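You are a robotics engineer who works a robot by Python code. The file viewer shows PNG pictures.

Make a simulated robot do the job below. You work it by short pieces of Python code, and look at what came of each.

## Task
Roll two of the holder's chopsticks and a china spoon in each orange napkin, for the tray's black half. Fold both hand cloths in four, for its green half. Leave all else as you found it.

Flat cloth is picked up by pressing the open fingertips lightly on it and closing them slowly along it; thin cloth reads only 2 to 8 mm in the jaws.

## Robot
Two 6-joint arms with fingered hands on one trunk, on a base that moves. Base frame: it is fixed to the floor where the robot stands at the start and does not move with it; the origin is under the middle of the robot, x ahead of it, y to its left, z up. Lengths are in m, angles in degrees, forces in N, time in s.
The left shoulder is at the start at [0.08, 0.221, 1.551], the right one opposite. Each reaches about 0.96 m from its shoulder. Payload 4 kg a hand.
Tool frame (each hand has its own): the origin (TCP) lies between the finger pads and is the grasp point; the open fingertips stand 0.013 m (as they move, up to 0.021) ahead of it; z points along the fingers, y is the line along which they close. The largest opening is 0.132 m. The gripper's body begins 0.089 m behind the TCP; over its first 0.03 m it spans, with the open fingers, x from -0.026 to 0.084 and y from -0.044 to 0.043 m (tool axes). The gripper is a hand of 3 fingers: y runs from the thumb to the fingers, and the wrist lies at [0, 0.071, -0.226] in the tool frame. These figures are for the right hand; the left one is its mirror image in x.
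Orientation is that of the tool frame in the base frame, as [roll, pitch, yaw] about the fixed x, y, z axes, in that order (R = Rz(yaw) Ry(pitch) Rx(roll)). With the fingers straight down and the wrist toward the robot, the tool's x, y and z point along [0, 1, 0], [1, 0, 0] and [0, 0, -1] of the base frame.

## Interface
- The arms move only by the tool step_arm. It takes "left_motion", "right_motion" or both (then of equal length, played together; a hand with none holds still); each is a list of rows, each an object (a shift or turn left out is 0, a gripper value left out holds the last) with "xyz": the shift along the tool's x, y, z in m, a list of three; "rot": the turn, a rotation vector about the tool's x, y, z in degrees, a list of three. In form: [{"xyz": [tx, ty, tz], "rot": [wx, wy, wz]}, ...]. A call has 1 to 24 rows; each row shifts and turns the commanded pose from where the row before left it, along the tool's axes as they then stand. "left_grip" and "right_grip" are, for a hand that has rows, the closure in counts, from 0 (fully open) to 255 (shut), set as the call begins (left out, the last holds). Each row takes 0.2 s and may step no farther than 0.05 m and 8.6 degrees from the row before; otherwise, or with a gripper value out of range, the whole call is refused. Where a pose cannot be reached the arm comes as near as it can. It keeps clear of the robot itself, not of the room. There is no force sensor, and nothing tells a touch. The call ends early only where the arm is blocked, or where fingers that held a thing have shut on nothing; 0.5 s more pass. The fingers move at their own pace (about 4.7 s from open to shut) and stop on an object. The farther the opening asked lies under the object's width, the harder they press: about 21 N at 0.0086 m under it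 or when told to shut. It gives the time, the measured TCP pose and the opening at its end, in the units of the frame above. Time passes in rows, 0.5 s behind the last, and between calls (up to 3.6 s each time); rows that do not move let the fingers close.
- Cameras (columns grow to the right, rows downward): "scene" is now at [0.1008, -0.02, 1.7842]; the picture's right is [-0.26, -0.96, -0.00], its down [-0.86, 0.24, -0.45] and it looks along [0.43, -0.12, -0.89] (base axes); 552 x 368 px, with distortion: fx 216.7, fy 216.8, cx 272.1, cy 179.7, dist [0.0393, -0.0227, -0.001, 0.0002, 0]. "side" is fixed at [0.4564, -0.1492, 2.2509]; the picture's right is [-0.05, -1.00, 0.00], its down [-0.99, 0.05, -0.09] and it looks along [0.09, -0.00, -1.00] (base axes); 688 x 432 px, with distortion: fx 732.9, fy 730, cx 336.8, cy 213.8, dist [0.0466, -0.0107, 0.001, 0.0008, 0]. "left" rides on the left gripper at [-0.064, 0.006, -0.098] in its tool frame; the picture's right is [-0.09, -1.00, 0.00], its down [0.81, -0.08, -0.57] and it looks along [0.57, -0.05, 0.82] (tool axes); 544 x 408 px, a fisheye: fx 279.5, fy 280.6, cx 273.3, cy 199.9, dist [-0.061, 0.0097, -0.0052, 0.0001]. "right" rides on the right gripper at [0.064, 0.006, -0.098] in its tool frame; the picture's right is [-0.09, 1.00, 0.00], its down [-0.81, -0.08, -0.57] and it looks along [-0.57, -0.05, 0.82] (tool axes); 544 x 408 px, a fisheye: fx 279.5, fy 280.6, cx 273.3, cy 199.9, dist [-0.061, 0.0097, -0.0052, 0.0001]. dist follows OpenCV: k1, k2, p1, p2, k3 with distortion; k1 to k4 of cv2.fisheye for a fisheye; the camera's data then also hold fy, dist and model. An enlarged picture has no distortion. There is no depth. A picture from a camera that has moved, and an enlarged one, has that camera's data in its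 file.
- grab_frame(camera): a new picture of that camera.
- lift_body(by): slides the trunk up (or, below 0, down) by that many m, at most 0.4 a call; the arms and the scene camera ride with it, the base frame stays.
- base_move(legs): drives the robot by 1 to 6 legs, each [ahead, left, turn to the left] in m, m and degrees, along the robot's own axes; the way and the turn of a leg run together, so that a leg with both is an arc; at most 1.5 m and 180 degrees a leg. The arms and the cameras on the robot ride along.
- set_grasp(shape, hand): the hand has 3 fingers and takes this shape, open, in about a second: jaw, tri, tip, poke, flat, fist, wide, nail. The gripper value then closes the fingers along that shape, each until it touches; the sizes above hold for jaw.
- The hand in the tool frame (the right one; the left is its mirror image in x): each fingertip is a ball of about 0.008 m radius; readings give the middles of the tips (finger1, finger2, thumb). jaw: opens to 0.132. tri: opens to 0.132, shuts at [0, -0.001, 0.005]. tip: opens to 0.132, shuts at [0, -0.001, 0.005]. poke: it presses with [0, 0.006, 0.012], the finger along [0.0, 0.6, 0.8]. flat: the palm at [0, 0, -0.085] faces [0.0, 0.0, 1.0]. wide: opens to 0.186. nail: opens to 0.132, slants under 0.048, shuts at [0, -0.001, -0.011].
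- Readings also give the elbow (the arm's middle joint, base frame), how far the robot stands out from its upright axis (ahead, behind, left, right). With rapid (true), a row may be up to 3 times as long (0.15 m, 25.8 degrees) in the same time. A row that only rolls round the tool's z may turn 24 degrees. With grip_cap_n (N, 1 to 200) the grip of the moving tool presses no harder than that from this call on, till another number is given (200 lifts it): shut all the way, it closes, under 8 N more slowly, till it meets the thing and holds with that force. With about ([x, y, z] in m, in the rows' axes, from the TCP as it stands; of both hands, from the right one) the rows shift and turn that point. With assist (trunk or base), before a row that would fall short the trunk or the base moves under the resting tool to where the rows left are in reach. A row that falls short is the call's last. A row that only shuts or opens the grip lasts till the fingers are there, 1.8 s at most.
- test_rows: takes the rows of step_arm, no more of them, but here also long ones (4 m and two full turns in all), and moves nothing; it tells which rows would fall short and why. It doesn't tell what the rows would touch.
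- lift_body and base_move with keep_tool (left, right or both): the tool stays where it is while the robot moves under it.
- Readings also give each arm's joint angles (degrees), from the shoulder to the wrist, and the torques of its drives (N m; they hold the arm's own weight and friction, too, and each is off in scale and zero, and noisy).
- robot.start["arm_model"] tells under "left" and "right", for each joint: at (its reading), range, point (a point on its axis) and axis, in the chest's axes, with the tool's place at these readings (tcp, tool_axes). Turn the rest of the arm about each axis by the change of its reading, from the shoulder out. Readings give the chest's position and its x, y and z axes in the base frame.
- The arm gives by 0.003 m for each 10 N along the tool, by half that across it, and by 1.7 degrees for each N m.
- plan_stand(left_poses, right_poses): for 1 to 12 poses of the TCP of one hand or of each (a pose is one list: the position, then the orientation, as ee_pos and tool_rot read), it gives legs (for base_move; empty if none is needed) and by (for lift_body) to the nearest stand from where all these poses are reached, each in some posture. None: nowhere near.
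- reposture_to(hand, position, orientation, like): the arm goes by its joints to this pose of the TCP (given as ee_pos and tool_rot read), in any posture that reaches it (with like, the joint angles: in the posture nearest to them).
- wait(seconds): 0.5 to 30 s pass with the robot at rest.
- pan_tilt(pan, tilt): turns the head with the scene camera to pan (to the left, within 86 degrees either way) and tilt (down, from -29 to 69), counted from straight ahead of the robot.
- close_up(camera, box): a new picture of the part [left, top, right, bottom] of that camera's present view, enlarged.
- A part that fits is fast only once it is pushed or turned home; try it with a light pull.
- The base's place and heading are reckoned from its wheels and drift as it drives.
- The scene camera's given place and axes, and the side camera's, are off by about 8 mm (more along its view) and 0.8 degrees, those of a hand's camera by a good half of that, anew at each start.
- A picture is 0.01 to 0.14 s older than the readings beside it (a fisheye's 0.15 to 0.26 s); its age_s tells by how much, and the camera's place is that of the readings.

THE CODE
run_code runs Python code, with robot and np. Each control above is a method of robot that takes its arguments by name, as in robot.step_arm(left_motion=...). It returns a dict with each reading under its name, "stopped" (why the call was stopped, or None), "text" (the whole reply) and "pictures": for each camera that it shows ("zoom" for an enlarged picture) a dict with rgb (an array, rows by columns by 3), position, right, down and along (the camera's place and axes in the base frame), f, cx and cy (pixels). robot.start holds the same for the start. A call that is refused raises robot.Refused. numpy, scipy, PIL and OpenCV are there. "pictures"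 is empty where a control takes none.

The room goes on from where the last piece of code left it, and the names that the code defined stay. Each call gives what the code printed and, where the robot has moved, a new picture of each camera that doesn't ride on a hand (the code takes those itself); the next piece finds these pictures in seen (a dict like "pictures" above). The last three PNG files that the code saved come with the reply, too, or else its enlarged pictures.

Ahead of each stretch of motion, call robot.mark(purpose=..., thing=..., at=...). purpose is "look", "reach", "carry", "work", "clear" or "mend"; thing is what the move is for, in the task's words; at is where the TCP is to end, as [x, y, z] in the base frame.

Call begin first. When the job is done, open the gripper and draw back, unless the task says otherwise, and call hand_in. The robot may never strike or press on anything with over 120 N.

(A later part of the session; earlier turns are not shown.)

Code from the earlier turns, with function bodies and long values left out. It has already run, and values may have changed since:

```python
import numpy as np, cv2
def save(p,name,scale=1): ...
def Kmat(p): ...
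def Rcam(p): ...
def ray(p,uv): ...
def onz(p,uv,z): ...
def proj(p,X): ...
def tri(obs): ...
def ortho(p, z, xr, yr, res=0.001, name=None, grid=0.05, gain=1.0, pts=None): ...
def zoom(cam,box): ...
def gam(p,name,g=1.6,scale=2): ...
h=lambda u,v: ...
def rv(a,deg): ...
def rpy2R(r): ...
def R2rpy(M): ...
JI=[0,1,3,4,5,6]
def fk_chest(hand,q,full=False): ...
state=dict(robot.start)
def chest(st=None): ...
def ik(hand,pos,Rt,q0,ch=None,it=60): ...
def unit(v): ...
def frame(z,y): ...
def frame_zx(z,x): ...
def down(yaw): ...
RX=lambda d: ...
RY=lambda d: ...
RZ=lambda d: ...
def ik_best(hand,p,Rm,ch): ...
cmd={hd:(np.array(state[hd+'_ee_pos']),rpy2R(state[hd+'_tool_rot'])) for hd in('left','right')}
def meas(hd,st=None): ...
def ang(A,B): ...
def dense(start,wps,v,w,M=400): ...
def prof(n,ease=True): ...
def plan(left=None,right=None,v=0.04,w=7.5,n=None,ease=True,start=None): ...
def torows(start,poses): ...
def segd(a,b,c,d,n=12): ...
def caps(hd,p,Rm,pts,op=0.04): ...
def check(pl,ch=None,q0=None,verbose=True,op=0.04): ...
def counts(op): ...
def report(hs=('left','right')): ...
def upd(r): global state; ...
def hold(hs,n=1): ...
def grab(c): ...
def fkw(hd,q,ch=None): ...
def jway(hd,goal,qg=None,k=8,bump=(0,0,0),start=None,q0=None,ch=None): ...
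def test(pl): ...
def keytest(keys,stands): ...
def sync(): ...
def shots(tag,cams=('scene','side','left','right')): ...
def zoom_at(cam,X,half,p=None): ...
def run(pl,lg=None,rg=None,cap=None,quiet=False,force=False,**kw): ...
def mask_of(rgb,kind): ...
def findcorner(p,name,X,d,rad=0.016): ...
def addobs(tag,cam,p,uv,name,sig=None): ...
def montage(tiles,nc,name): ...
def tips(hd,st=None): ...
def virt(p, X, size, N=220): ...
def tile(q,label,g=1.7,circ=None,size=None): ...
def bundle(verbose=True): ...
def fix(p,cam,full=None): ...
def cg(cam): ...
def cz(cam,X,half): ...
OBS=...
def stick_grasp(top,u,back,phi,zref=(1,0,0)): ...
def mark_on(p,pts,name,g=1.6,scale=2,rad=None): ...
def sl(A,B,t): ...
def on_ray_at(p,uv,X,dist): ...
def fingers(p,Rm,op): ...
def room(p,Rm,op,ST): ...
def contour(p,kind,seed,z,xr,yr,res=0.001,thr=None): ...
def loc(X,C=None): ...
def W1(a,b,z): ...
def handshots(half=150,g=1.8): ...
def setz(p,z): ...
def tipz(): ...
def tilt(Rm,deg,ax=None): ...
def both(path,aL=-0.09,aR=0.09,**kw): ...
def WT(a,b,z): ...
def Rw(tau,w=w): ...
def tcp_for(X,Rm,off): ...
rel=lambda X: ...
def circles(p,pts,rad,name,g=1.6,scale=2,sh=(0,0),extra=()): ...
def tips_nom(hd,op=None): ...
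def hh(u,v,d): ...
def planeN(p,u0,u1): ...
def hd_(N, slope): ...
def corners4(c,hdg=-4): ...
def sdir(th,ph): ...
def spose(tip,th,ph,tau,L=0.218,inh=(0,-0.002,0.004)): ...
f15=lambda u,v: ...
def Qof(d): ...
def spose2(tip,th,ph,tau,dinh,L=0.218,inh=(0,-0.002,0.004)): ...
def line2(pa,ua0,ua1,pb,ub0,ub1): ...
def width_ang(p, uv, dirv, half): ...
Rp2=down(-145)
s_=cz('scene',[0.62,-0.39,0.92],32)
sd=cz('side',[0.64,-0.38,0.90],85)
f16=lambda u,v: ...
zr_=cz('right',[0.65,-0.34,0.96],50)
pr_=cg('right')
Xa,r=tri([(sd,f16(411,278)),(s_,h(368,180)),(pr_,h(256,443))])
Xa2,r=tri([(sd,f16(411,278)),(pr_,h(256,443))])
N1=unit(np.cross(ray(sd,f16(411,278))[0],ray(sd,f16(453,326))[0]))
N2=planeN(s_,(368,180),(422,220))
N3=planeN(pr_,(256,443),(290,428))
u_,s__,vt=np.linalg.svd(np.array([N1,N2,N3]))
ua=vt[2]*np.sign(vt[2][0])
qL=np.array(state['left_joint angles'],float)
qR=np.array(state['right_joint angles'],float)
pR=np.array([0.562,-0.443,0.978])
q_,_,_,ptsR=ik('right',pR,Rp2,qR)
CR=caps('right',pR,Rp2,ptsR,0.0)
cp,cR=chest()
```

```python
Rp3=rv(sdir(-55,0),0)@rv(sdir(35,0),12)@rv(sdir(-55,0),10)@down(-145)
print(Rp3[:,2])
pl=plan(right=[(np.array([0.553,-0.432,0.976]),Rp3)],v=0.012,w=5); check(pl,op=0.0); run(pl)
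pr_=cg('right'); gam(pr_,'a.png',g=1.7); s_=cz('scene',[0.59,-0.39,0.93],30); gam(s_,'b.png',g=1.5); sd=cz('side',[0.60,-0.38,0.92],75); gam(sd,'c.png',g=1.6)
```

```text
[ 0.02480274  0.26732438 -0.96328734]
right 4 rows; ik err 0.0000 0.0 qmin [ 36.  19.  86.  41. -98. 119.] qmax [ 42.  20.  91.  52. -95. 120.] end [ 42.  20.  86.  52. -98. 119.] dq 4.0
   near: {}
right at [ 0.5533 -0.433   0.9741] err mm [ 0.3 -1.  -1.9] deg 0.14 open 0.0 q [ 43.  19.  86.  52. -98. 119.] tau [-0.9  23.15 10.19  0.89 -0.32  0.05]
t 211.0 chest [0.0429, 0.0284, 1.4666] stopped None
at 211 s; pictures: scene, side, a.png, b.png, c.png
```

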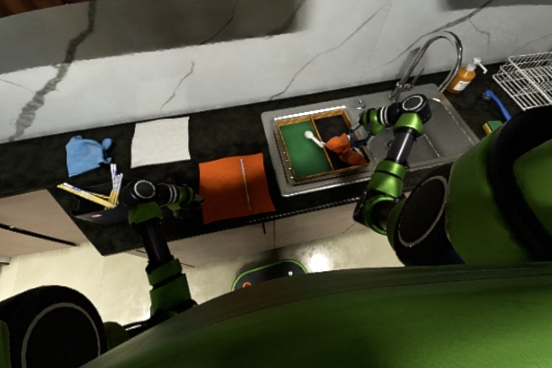

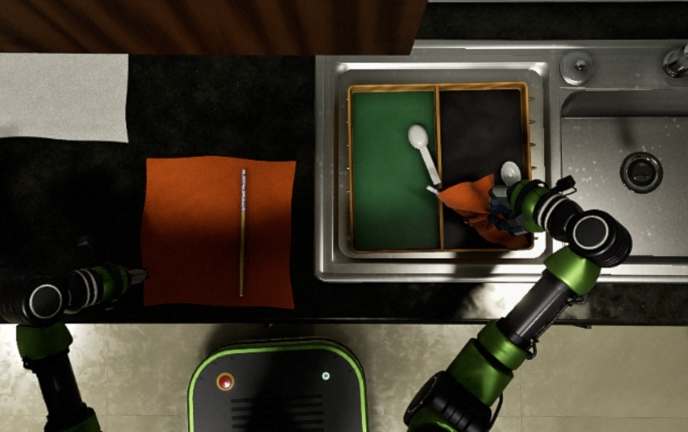

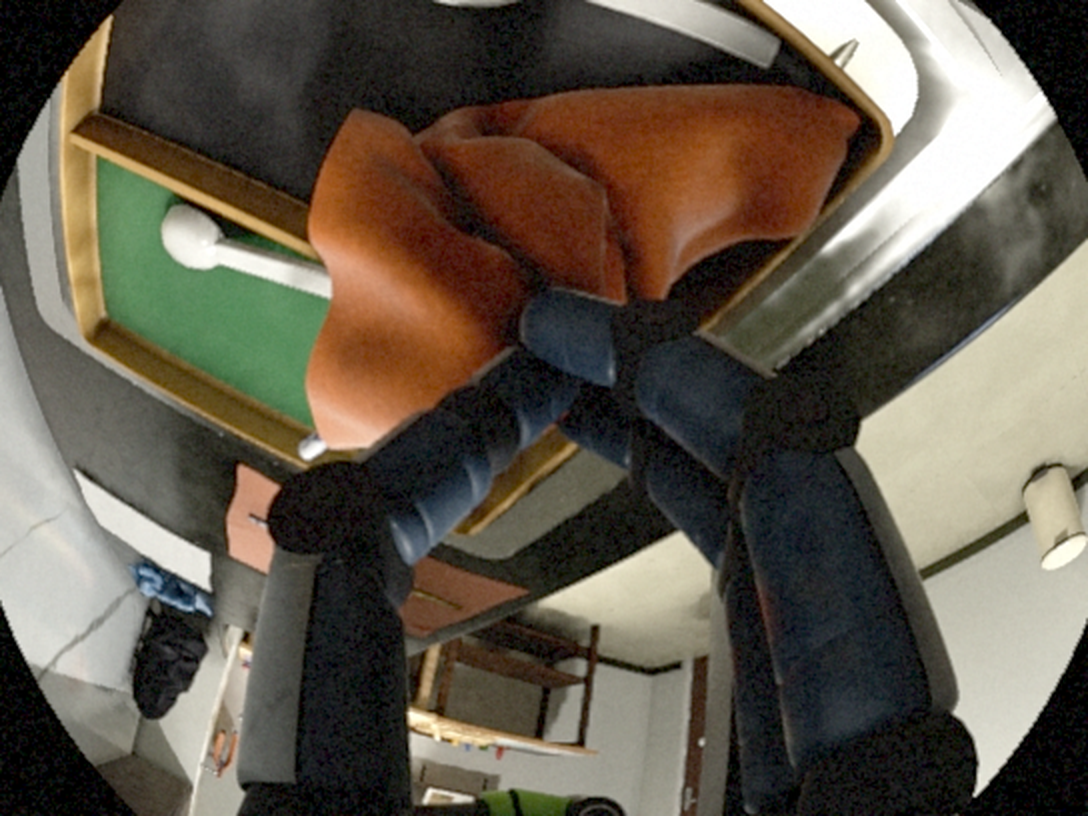

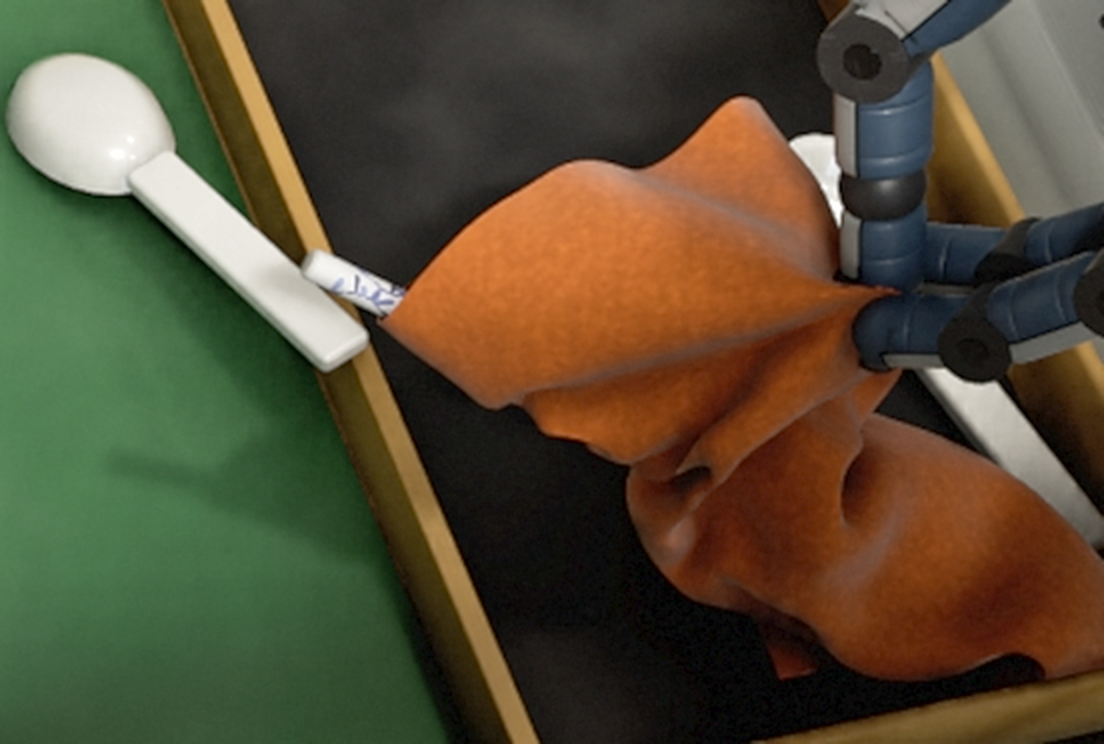

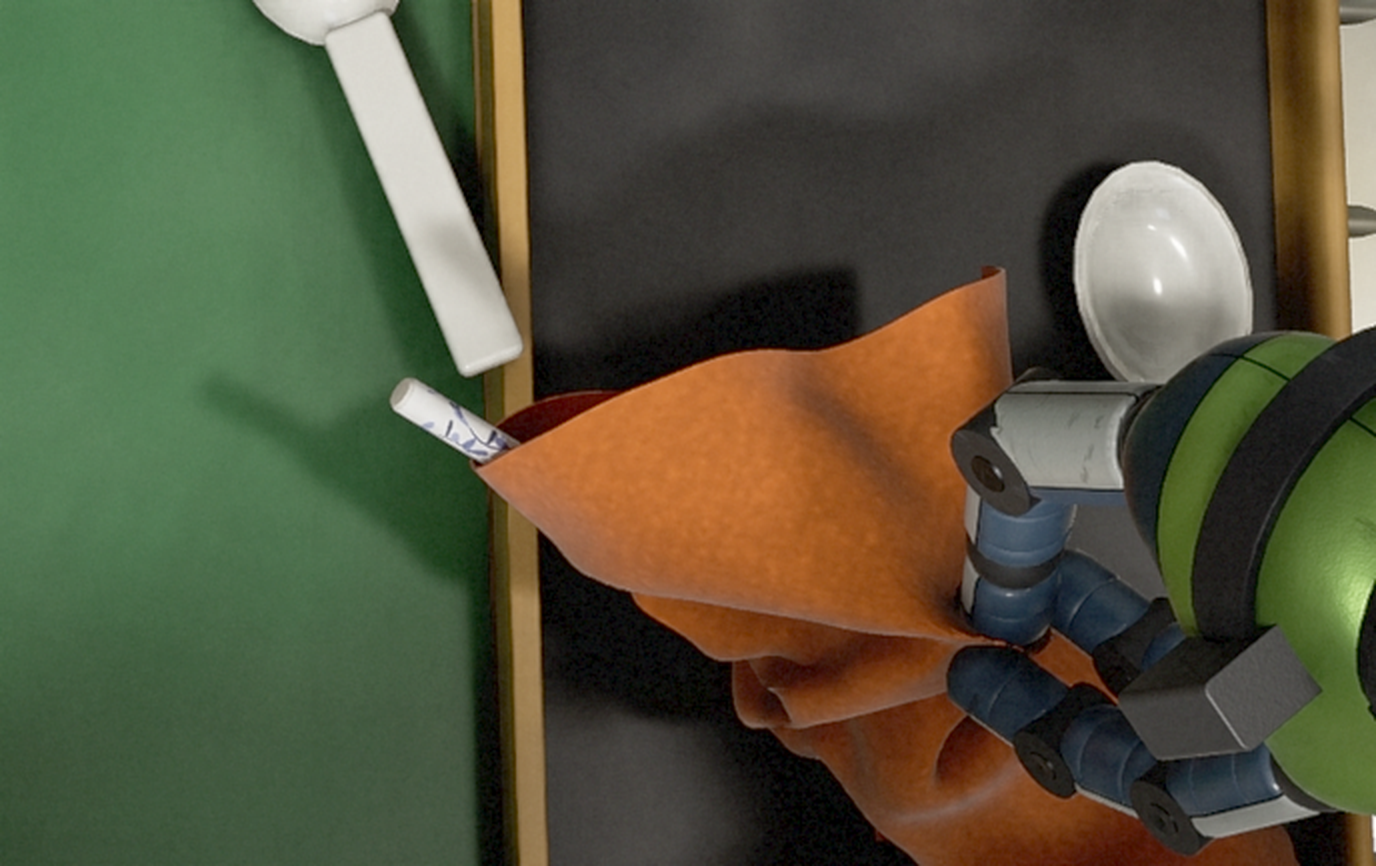

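```python
pl=plan(right=[(np.array([0.538,-0.457,0.965]),Rp3)],v=0.012,w=5); run(pl)
pr_=cg('right'); s_=cz('scene',[0.59,-0.37,0.94],24); gam(s_,'b.png',g=1.5); sd=cz('side',[0.60,-0.36,0.94],55); gam(sd,'c.png',g=1.6)
zr_=cz('right',[0.61,-0.33,0.96],45); gam(zr_,'a.png',g=1.6)
```

```text
right at [ 0.538  -0.4565  0.9623] err mm [ 0.   0.5 -2.7] deg 0.29 open 0.0 q [ 46.  20.  83.  52. -99. 115.] tau [-1.1  23.68  9.97  0.76 -0.39  0.07]
t 212.1 chest [0.0429, 0.0281, 1.4666] stopped None
at 212 s; pictures: scene, side, b.png, c.png, a.png
```

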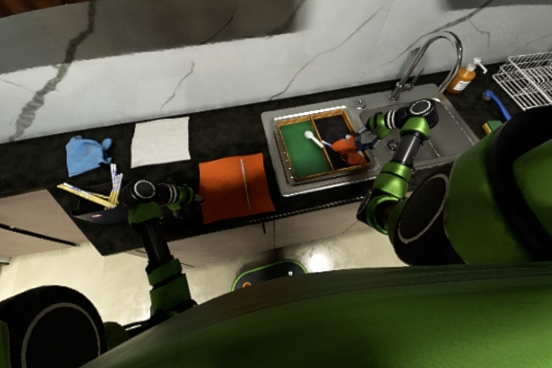

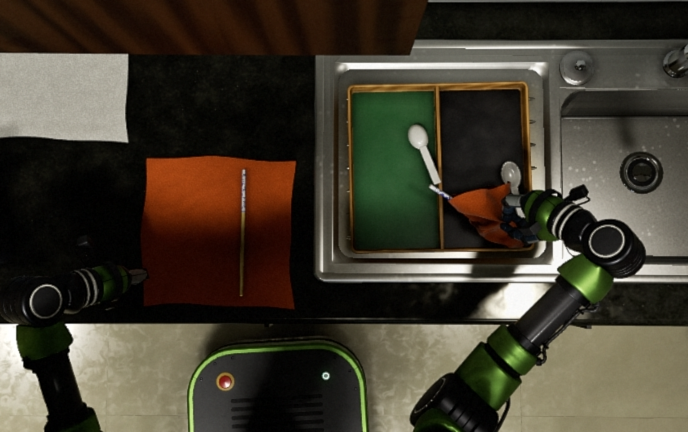

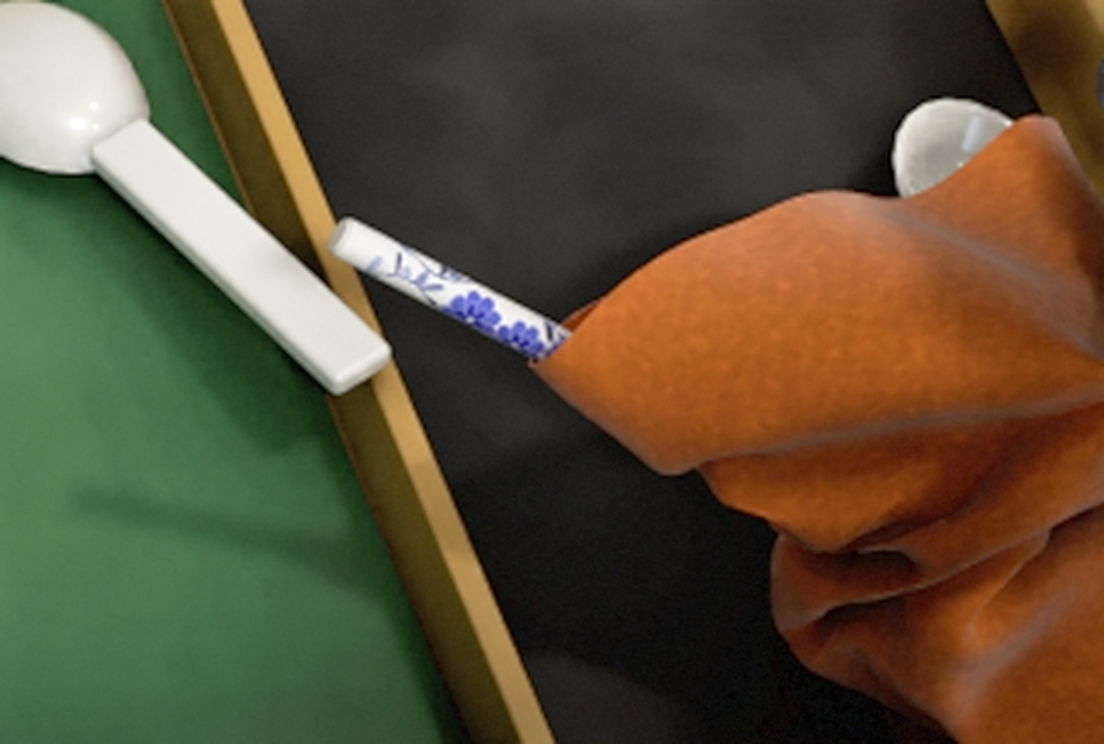

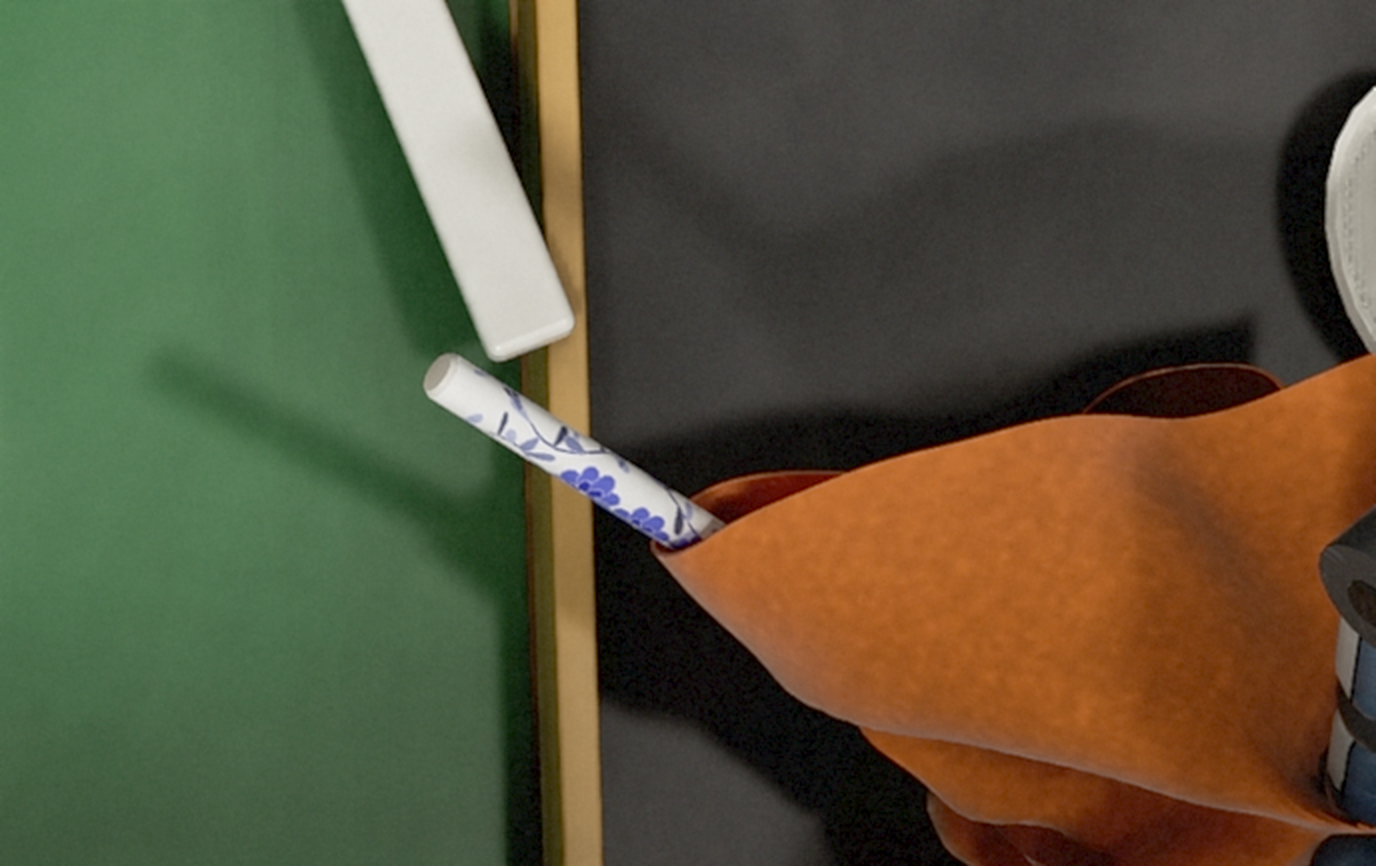

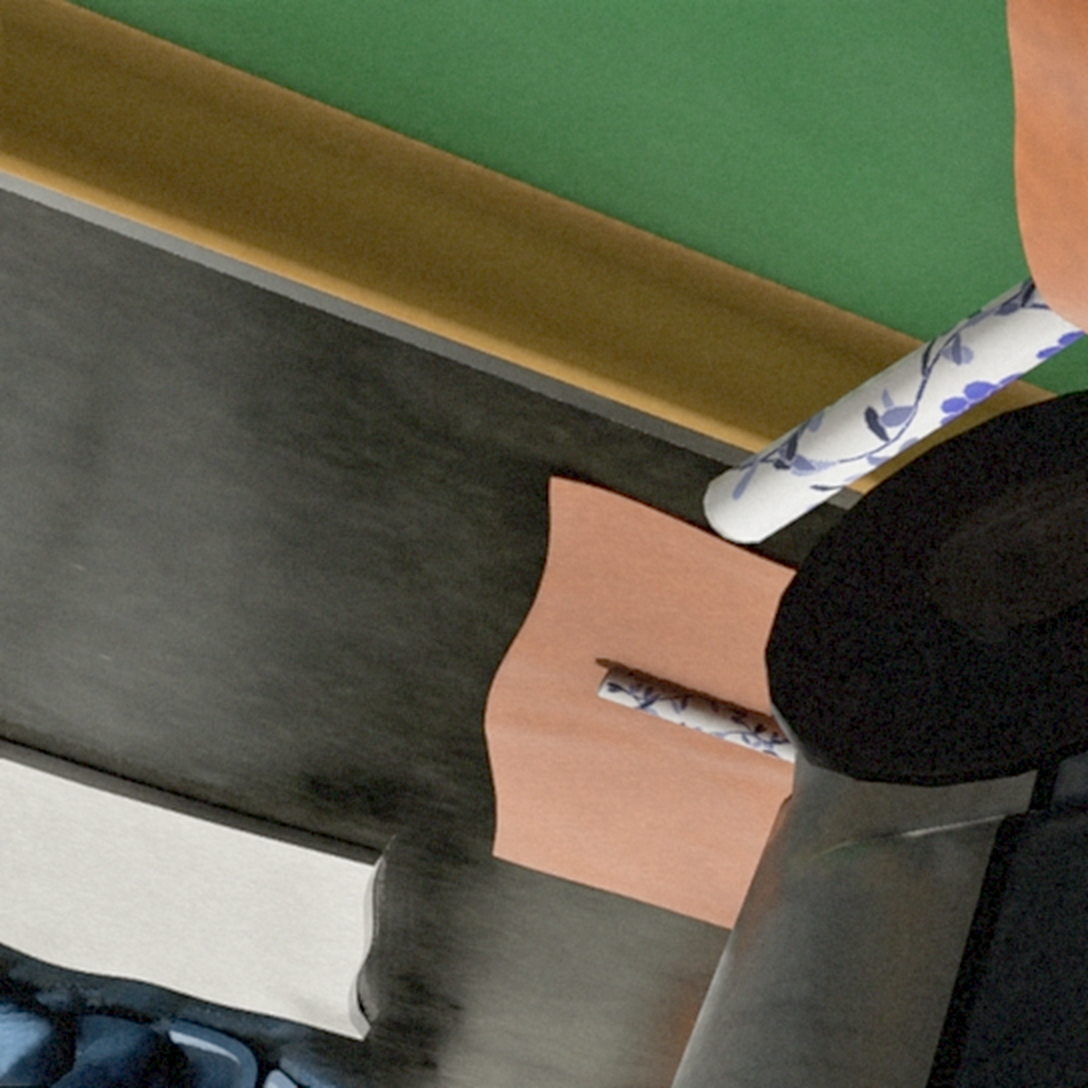

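```python
Xa,r=tri([(sd,h(438,376)),(s_,h(342,238)),(zr_,h(735,514))]); print(Xa,r)
Xf,r=tri([(sd,h(588,480)),(s_,h(473,303)),(zr_,h(975,372))]); print(Xf,r)
N1=planeN(sd,(438,376),(690,530)); N2=planeN(s_,(342,238),(548,345)); N3=planeN(zr_,(735,514),(1060,308))
u_,s__,vt=np.linalg.svd(np.array([N1,N2,N3])); ua=vt[2]*np.sign(vt[2][0]); print(ua,s__,'tip',Xa-ua*0.238)
pR,RpR=meas('right'); q_,_,_,ptsR=ik('right',pR,RpR,np.array(state['right_joint angles'],float)); CR=caps('right',pR,RpR,ptsR,0.0)
print('left now',meas('left')[0],qL)
for dy in (0,):
  for sgn in (1,-1):
    for phi in (-90,-75,-60,-45,0,10,20,30,40,50,60):
        R0=frame_zx(unit(np.array([0,0,-1.])+ua*ua[2]),-ua*sgn); Rm=R0@rv([1,0,0],phi); p=Xa-ua*0.023-Rm[:,2]*0.003
        q,ep,er,pts=ik_best('left',p,Rm,(cp+[0,dy,0],cR)); CL=caps('left',p,Rm,pts,0.02)
        q2,ep2,er2,_=ik('left',p+ua*0.21,Rm,q,(cp+[0,dy,0],cR))
        m=min((round(segd(a,b,c,d)-r-r2,3),k,k2) for k,(a,b,r) in CL.items() for k2,(c,d,r2) in CR.items())
        if ep<0.02: print(dy,sgn,phi,'z',Rm[:,2].round(2),q[JI].round(),'%.3f %.1f'%(ep,er),m,'| pulled',q2[JI].round(),'%.3f %.1f'%(ep2,er2))
```

```text
[ 0.6072966  -0.32369075  0.95397706] [0.001, 0.001, 0.001]
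[ 0.59282846 -0.34584488  0.94347294] [0.001, 0.0019, 0.0018]
[0.48380828 0.79164355 0.37313541] [1.5356394  0.80104297 0.01190757] tip [ 0.49215023 -0.51210192  0.86517084]
left now [0.4653 0.234  0.9254] [  9.4  -7.3   0.  114.   40.4 -98.8 105.3]
0 1 30 z [ 0.6   0.01 -0.8 ] [ -62.   50.   19.  -87.  -35. -103.] 0.007 0.9 (np.float64(0.026), 'wrist', 'fore') | pulled [ -44.   28.   71.  -36.  -35. -166.] 0.000 0.0
0 1 40 z [ 0.7  -0.09 -0.71] [ -62.   50.   12. -113.  -37.  -78.] 0.000 0.0 (np.float64(0.04), 'wrist', 'fore') | pulled [ -43.   23.   74.  -44.  -23. -158.] 0.000 0.0
0 1 50 z [ 0.78 -0.19 -0.6 ] [ -62.   47.   12. -131.  -42.  -62.] 0.001 0.1 (np.float64(0.063), 'wrist', 'upper') | pulled [ -42.   20.   74.  -72.  -12. -130.] 0.000 0.0
0 1 60 z [ 0.84 -0.29 -0.46] [ -61.   40.   20. -144.  -46.  -53.] 0.010 0.9 (np.float64(0.083), 'wrist', 'upper') | pulled [ -41.   18.   71. -152.  -12.  -51.] 0.000 0.0
0 -1 -90 z [ 0.85 -0.52 -0.  ] [-61.  43.  16. -67. -39.  67.] 0.004 0.5 (np.float64(0.074), 'wrist', 'upper') | pulled [-42.  18.  72. -32. -45.  13.] 0.000 0.0
0 -1 -75 z [ 0.87 -0.42 -0.24] [-62.  50.  13. -47. -49.  51.] 0.000 0.0 (np.float64(0.041), 'wrist', 'fore') | pulled [-43.  23.  74. -27. -67.   9.] 0.000 0.0
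0 -1 -60 z [ 0.84 -0.29 -0.46] [-62.  55.  12. -31. -63.  40.] 0.013 0.7 (np.float64(0.021), 'wrist', 'fore') | pulled [ -37.   76.   28. -164. -106.  169.] 0.609 172.3
at 212 s; pictures: none, as the robot has not moved
```

```python
for dy in (-0.08,-0.12,-0.16):
    ch=(cp+[-0.005,dy,0],cR)
    q_,_,_,ptsR=ik('right',pR,RpR,np.array(state['right_joint angles'],float),ch); CR=caps('right',pR,RpR,ptsR,0.0); print('right q',q_[JI].round(),'elbow',ptsR[2].round(2))
    for sgn,phi in ((1,10),(1,20),(1,30),(1,40),(1,50),(-1,-75),(-1,-60)):
        R0=frame_zx(unit(np.array([0,0,-1.])+ua*ua[2]),-ua*sgn); Rm=R0@rv([1,0,0],phi); p=Xa-ua*0.023-Rm[:,2]*0.003
        q,ep,er,pts=ik_best('left',p,Rm,ch); CL=caps('left',p,Rm,pts,0.02)
        q2,ep2,er2,_=ik('left',p+ua*0.21,Rm,q,ch)
        m=min((round(float(segd(a,b,c,d)-r-r2),3),k,k2) for k,(a,b,r) in CL.items() for k2,(c,d,r2) in CR.items())
        print(dy,sgn,phi,q[JI].round(),'%.3f %.1f'%(ep,er),m,'| pulled',q2[JI].round(),'%.3f %.1f'%(ep2,er2))
```

```text
right q [ 38.  13.  93.  51. -95. 122.] elbow [ 0.21 -0.35  1.11]
-0.08 1 10 [ -56.   46.   34.  -48.  -47. -142.] 0.000 0.0 (0.021, 'palm', 'palm') | pulled [ -38.   33.   72.  -24.  -56. -172.] 0.011 6.9
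-0.08 1 20 [ -57.   37.   48.  -54.  -42. -140.] 0.000 0.0 (0.033, 'palm', 'palm') | pulled [ -38.   26.   79.  -23.  -47. -172.] 0.012 7.6
-0.08 1 30 [ -58.   31.   54.  -65.  -36. -131.] 0.000 0.0 (0.048, 'wrist', 'fore') | pulled [ -37.   20.   84.  -23.  -35. -172.] 0.012 7.8
-0.08 1 40 [ -58.   26.   57.  -84.  -30. -114.] 0.000 0.0 (0.064, 'wrist', 'fore') | pulled [ -36.   16.   86.  -23.  -22. -172.] 0.012 7.4
-0.08 1 50 [ -57.   23.   56. -112.  -28.  -87.] 0.000 0.0 (0.079, 'palm', 'palm') | pulled [ -35.   12.   85.  -27.   -7. -172.] 0.006 3.5
-0.08 -1 -75 [-58.  26.  57. -37. -62.  31.] 0.000 0.0 (0.065, 'wrist', 'fore') | pulled [-36.  15.  86. -22. -67.   0.] 0.000 0.0
-0.08 -1 -60 [-57.  33.  52. -28. -77.  27.] 0.000 0.0 (0.043, 'wrist', 'fore') | pulled [-38.  23.  82. -23. -86.   0.] 0.000 0.0
right q [ 34.   9.  98.  50. -93. 126.] elbow [ 0.19 -0.37  1.1 ]
-0.12 1 10 [ -54.   37.   52.  -42.  -51. -152.] 0.000 0.0 (0.021, 'palm', 'palm') | pulled [ -35.   29.   79.  -20.  -58. -172.] 0.018 11.5
-0.12 1 20 [ -55.   30.   61.  -48.  -44. -148.] 0.000 0.0 (0.033, 'palm', 'palm') | pulled [ -35.   22.   85.  -19.  -48. -172.] 0.021 12.9
-0.12 1 30 [ -55.   24.   65.  -58.  -36. -139.] 0.000 0.0 (0.049, 'palm', 'palm') | pulled [ -34.   17.   89.  -16.  -36. -172.] 0.023 14.7
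-0.12 1 40 [ -55.   19.   67.  -77.  -28. -122.] 0.000 0.0 (0.065, 'palm', 'palm') | pulled [ -32.   12.   91.  -12.  -23. -172.] 0.029 18.4
-0.12 1 50 [ -54.   16.   65. -108.  -24.  -92.] 0.000 0.0 (0.079, 'palm', 'palm') | pulled [ -31.    9.   91.    3.  -10. -172.] 0.053 32.9
-0.12 -1 -75 [-55.  19.  67. -35. -63.  26.] 0.000 0.0 (0.08, 'wrist', 'fore') | pulled [-32.  12.  90. -20. -67.  -4.] 0.000 0.0
-0.12 -1 -60 [-55.  26.  64. -28. -80.  22.] 0.000 0.0 (0.056, 'wrist', 'fore') | pulled [-34.  19.  88. -22. -87.  -4.] 0.000 0.0
right q [ 30.   6. 102.  49. -90. 129.] elbow [ 0.18 -0.39  1.1 ]
-0.16 1 10 [ -52.   30.   63.  -38.  -53. -158.] 0.000 0.0 (0.021, 'palm', 'palm') | pulled [ -32.   25.   84.  -17.  -59. -172.] 0.026 16.1
-0.16 1 20 [ -52.   23.   70.  -43.  -45. -154.] 0.000 0.0 (0.033, 'palm', 'palm') | pulled [ -31.   19.   90.  -14.  -49. -172.] 0.029 18.3
-0.16 1 30 [ -53.   18.   74.  -53.  -35. -146.] 0.000 0.0 (0.049, 'palm', 'palm') | pulled [ -29.   14.   94.   -9.  -37. -172.] 0.035 21.8
-0.16 1 40 [ -52.   14.   75.  -71.  -26. -129.] 0.000 0.0 (0.065, 'palm', 'palm') | pulled [ -28.    9.   96.   -1.  -24. -172.] 0.047 29.6
-0.16 1 50 [ -52.   11.   73. -106.  -21.  -95.] 0.000 0.0 (0.079, 'palm', 'palm') | pulled [ -26.    6.   93. -145.   10.  -56.] 0.000 0.0
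-0.16 -1 -75 [-52.  13.  75. -33. -63.  22.] 0.000 0.0 (0.082, 'fing', 'thumb') | pulled [-28.   9.  94. -17. -66.  -9.] 0.000 0.0
-0.16 -1 -60 [-53.  20.  73. -27. -82.  19.] 0.000 0.0 (0.069, 'cam', 'fing') | pulled [-30.  16.  92. -20. -86.  -8.] 0.000 0.0
at 212 s; pictures: none, as the robot has not moved
```

```python
pl=plan(right=[(np.array([0.527,-0.455,0.95]),Rp3),(np.array([0.525,-0.456,0.925]),Rp3)],v=0.009,w=5); check(pl,op=0.0); run(pl)
s_=cz('scene',[0.57,-0.38,0.90],28); gam(s_,'b.png',g=1.5); sd=cz('side',[0.58,-0.38,0.90],75); gam(sd,'c.png',g=1.6)
```

```text
right 7 rows; ik err 0.0000 0.0 qmin [ 46.  19.  79.  51. -99. 110.] qmax [ 47.  20.  83.  52. -96. 115.] end [ 47.  19.  79.  51. -96. 110.] dq 1.0
   near: {}
right at [ 0.5253 -0.4562  0.9223] err mm [ 0.3 -0.2 -2.7] deg 0.24 open 0.0 q [ 47.  18.  79.  52. -96. 110.] tau [-9.500e-01  2.212e+01  1.041e+01  7.900e-01 -2.900e-01  2.000e-02]
t 214.0 chest [0.0429, 0.0283, 1.4666] stopped None
at 214 s; pictures: scene, side, b.png, c.png
```

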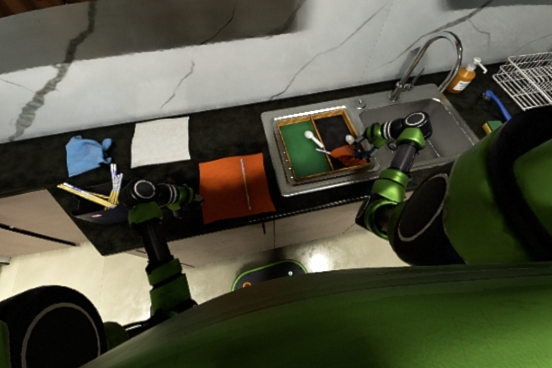

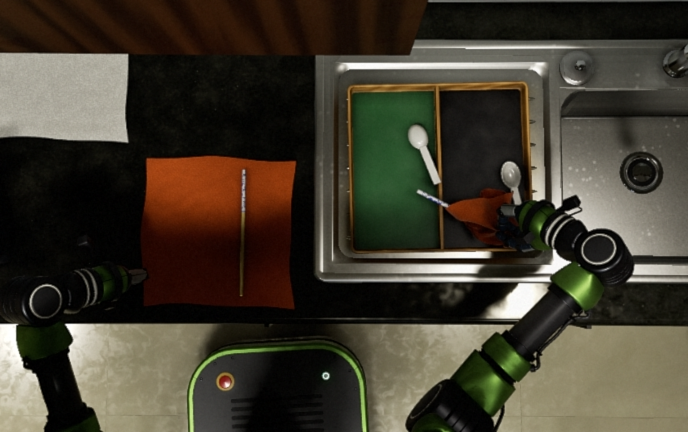

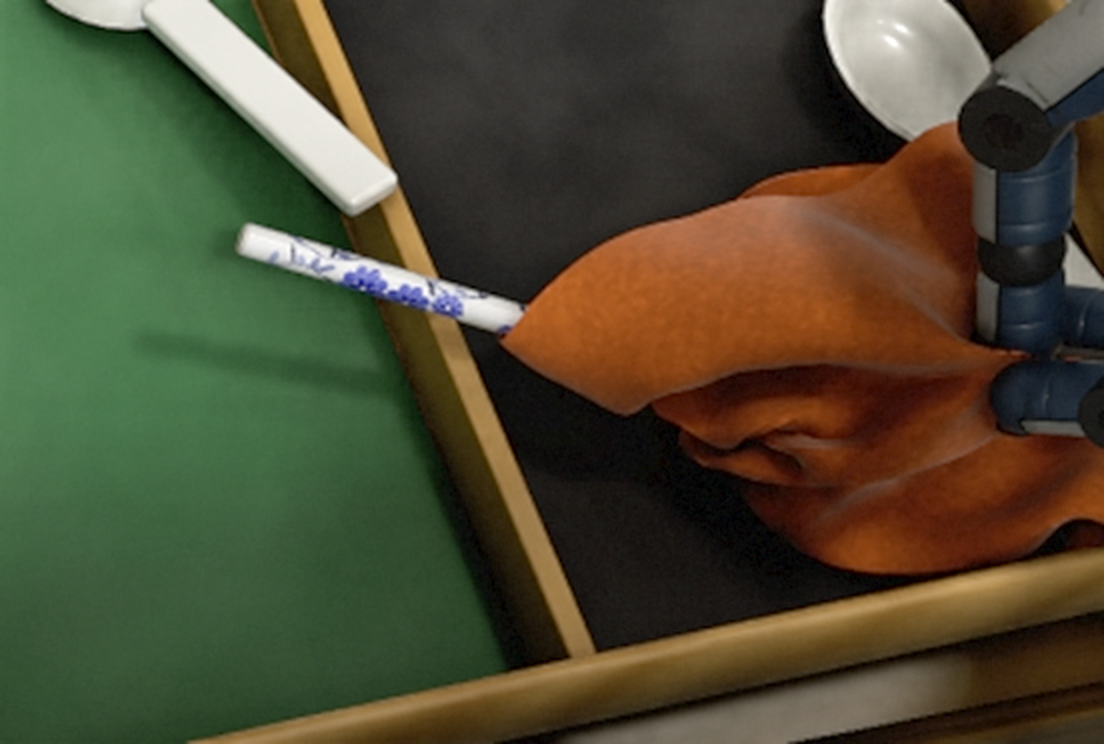

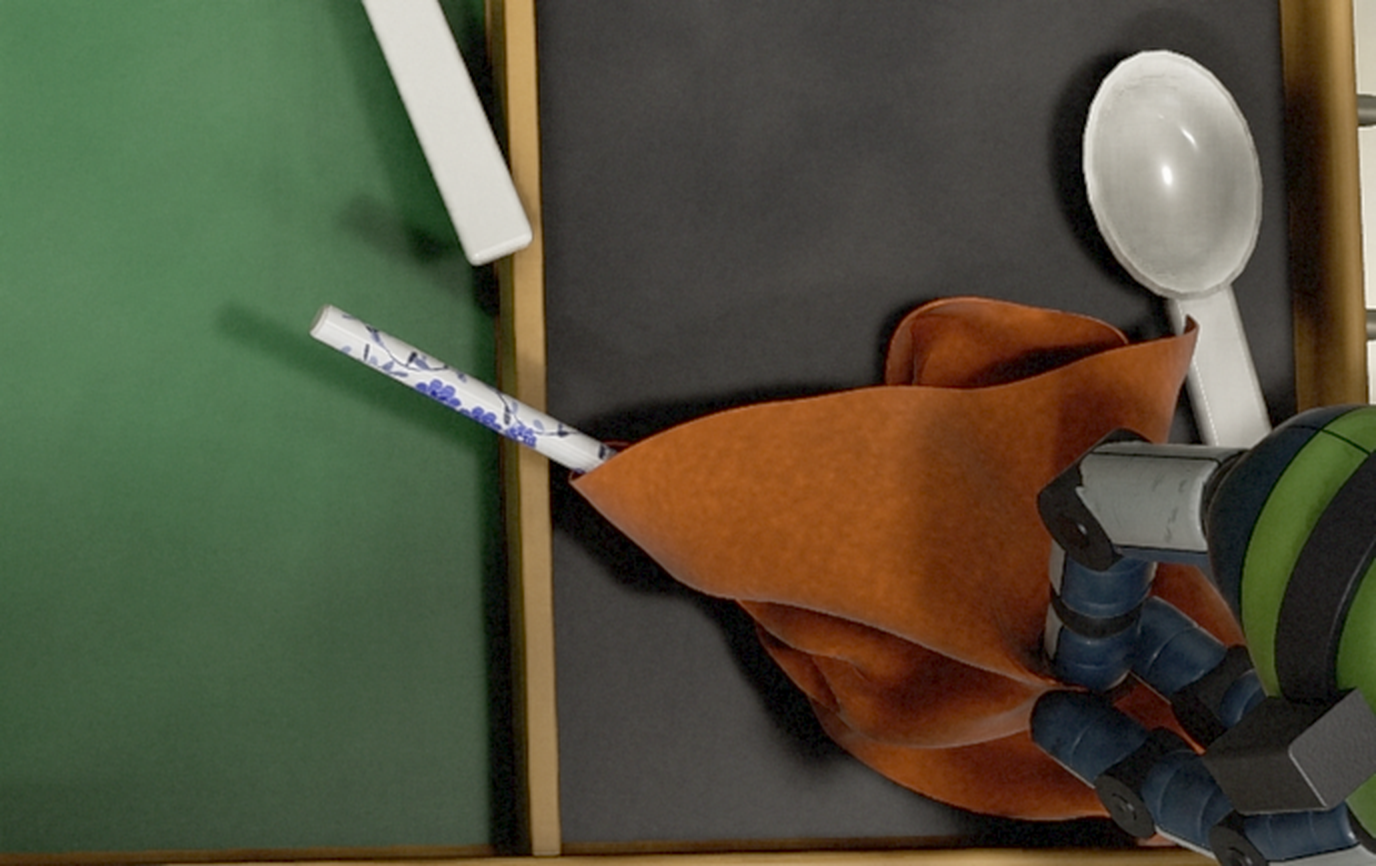

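```python
run(plan(right=[(np.array([0.527,-0.455,0.911]),Rp3)],n=2),quiet=True)
run(hold(['right'],2),rg=counts(0.022),quiet=True)
sync(); p0,R0=cmd['right']
run(plan(right=[(p0+[0.004,-0.004,0.035],R0),(np.array([0.56,-0.43,0.965]),sl(R0,down(-100),0.6))],v=0.02))
s_=cz('scene',[0.57,-0.38,0.90],28); gam(s_,'b.png',g=1.5); sd=cz('side',[0.58,-0.38,0.90],75); gam(sd,'c.png',g=1.6); pr_=cg('right'); gam(pr_,'a.png',g=1.7)
```

```text
right at [ 0.5602 -0.4299  0.9646] err mm [ 0.2  0.1 -0.4] deg 0.21 open 0.0232 q [  38.   23.   81.   47. -110.   96.] tau [-1.310e+00  2.474e+01  1.031e+01  8.700e-01 -5.200e-01 -2.000e-02]
t 218.1 chest [0.0433, 0.0285, 1.4666] stopped None
at 218 s; pictures: scene, side, b.png, c.png, a.png
```

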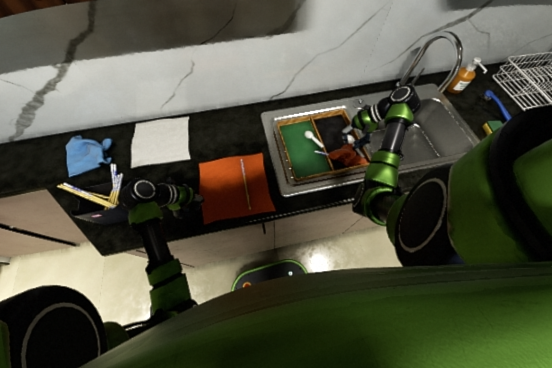

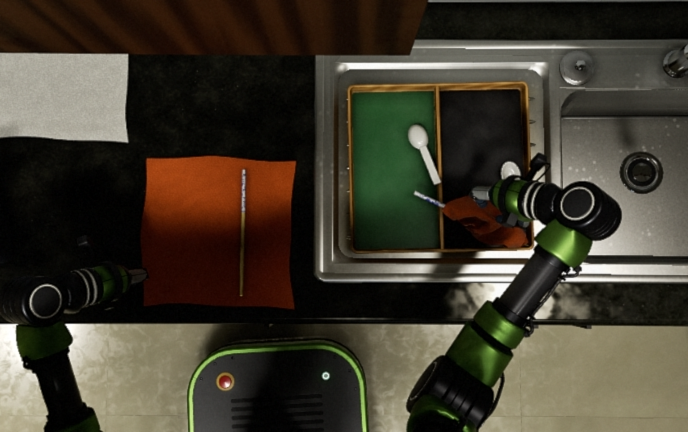

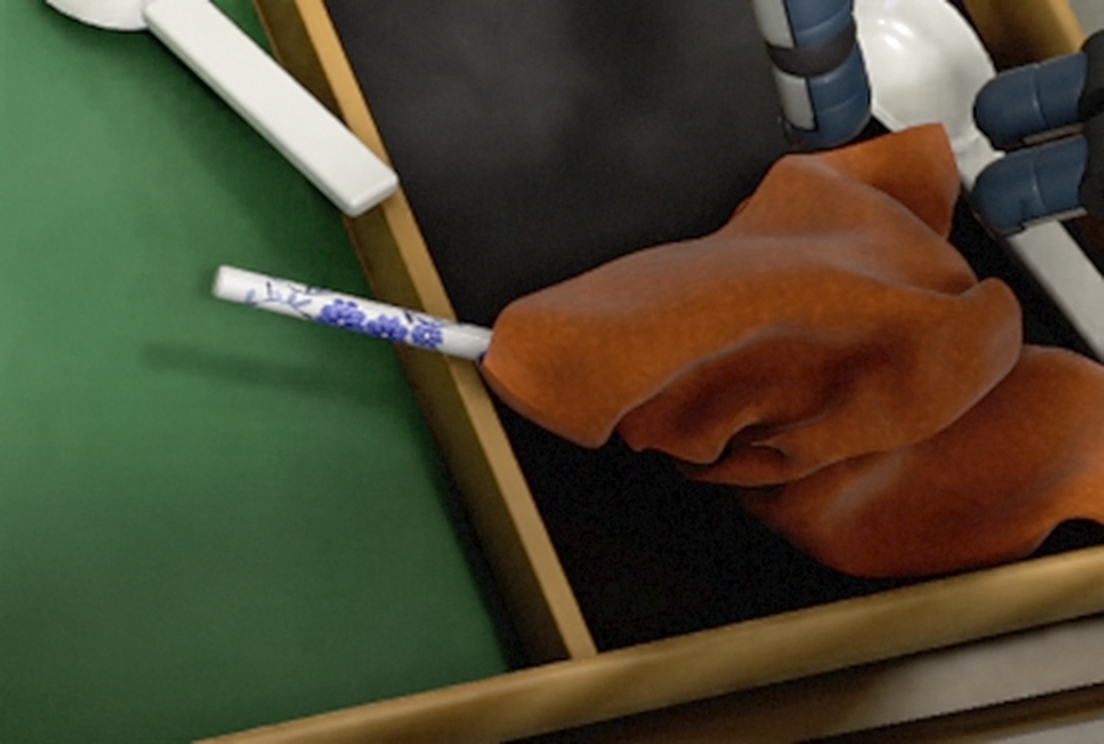

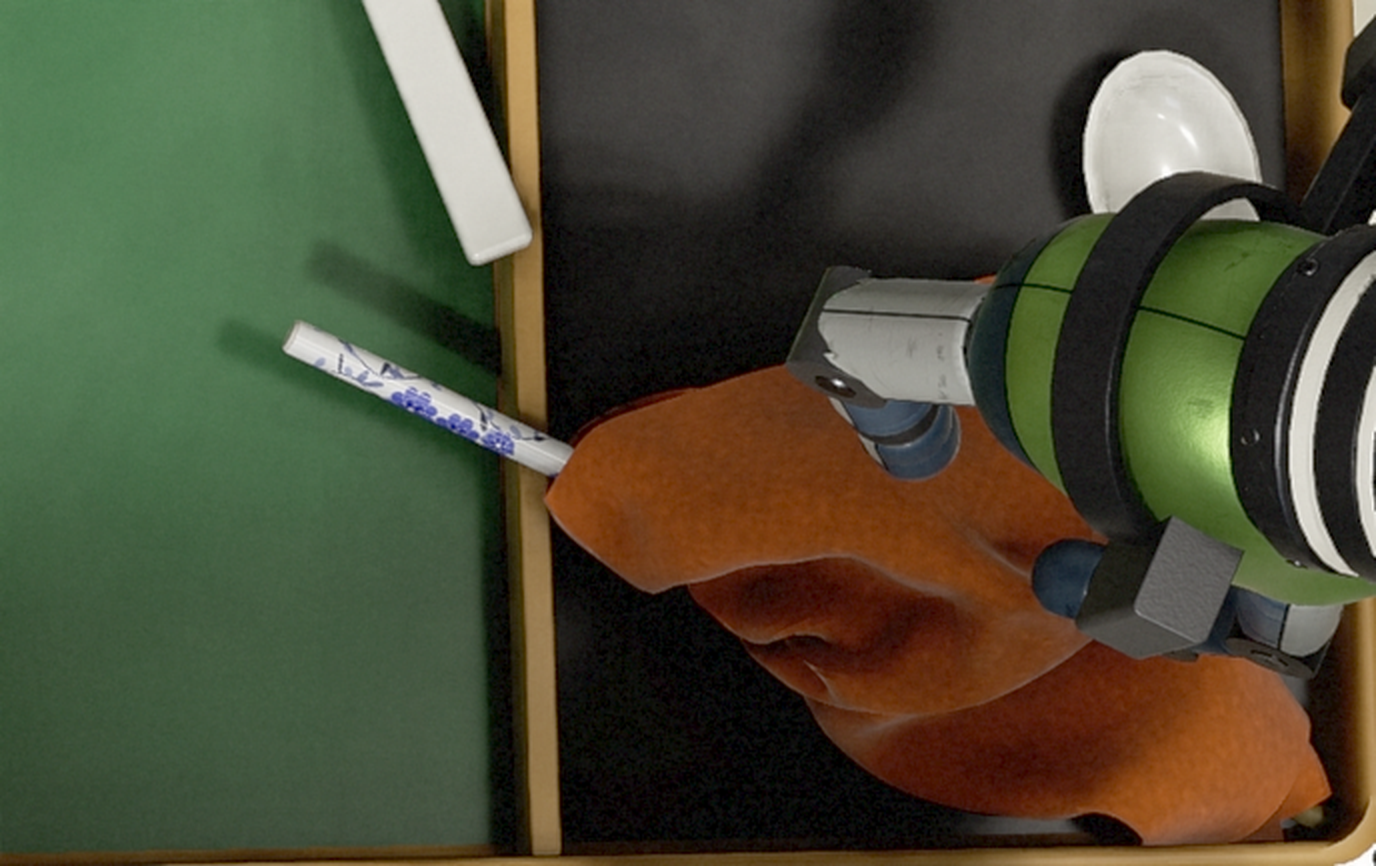

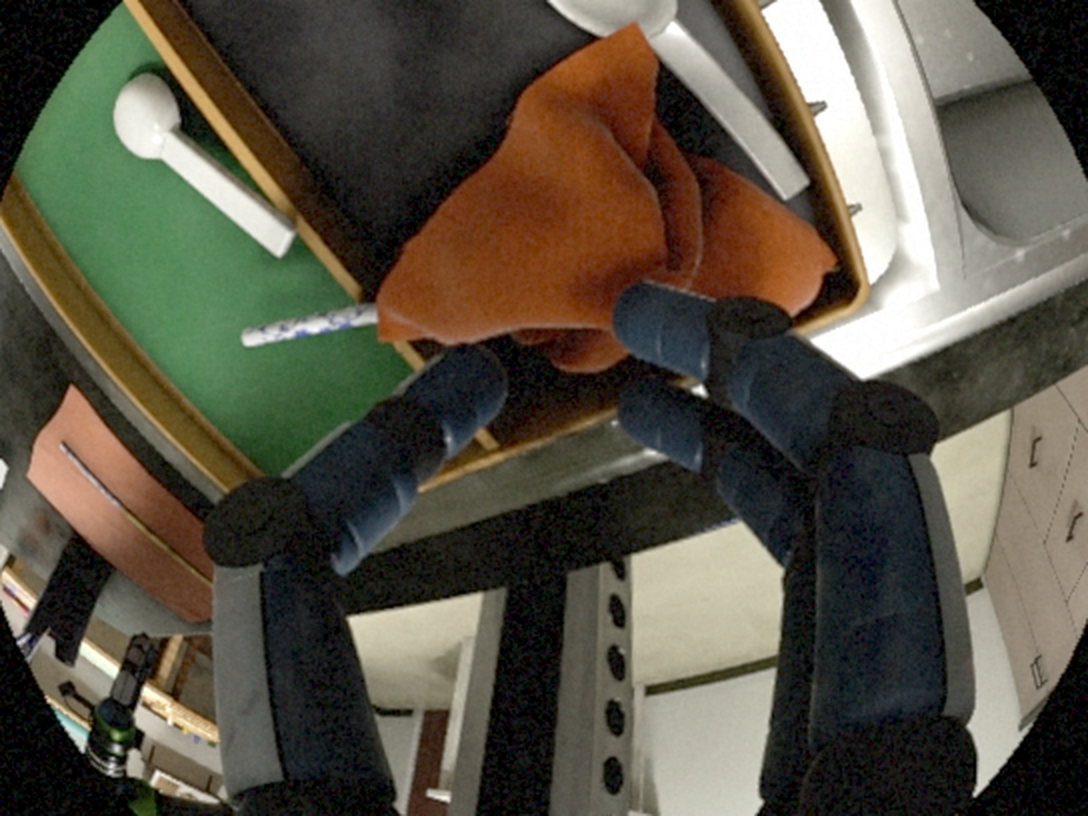

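```python
zr_=cz('right',[0.595,-0.32,0.905],45); gam(zr_,'a.png',g=1.5)
Xa,r=tri([(sd,h(293,338)),(s_,h(219,283)),(pr_,h(246,339))]); print(Xa,r)
Xf,r=tri([(sd,h(560,458)),(s_,h(487,343)),(pr_,h(375,313))]); print(Xf,r)
```

```text
[ 0.60346961 -0.30177952  0.89648109] [0.0001, 0.0009, 0.001]
[ 0.57678575 -0.35535462  0.89002749] [0.0003, 0.002, 0.0019]
at 218 s; pictures: a.png
```

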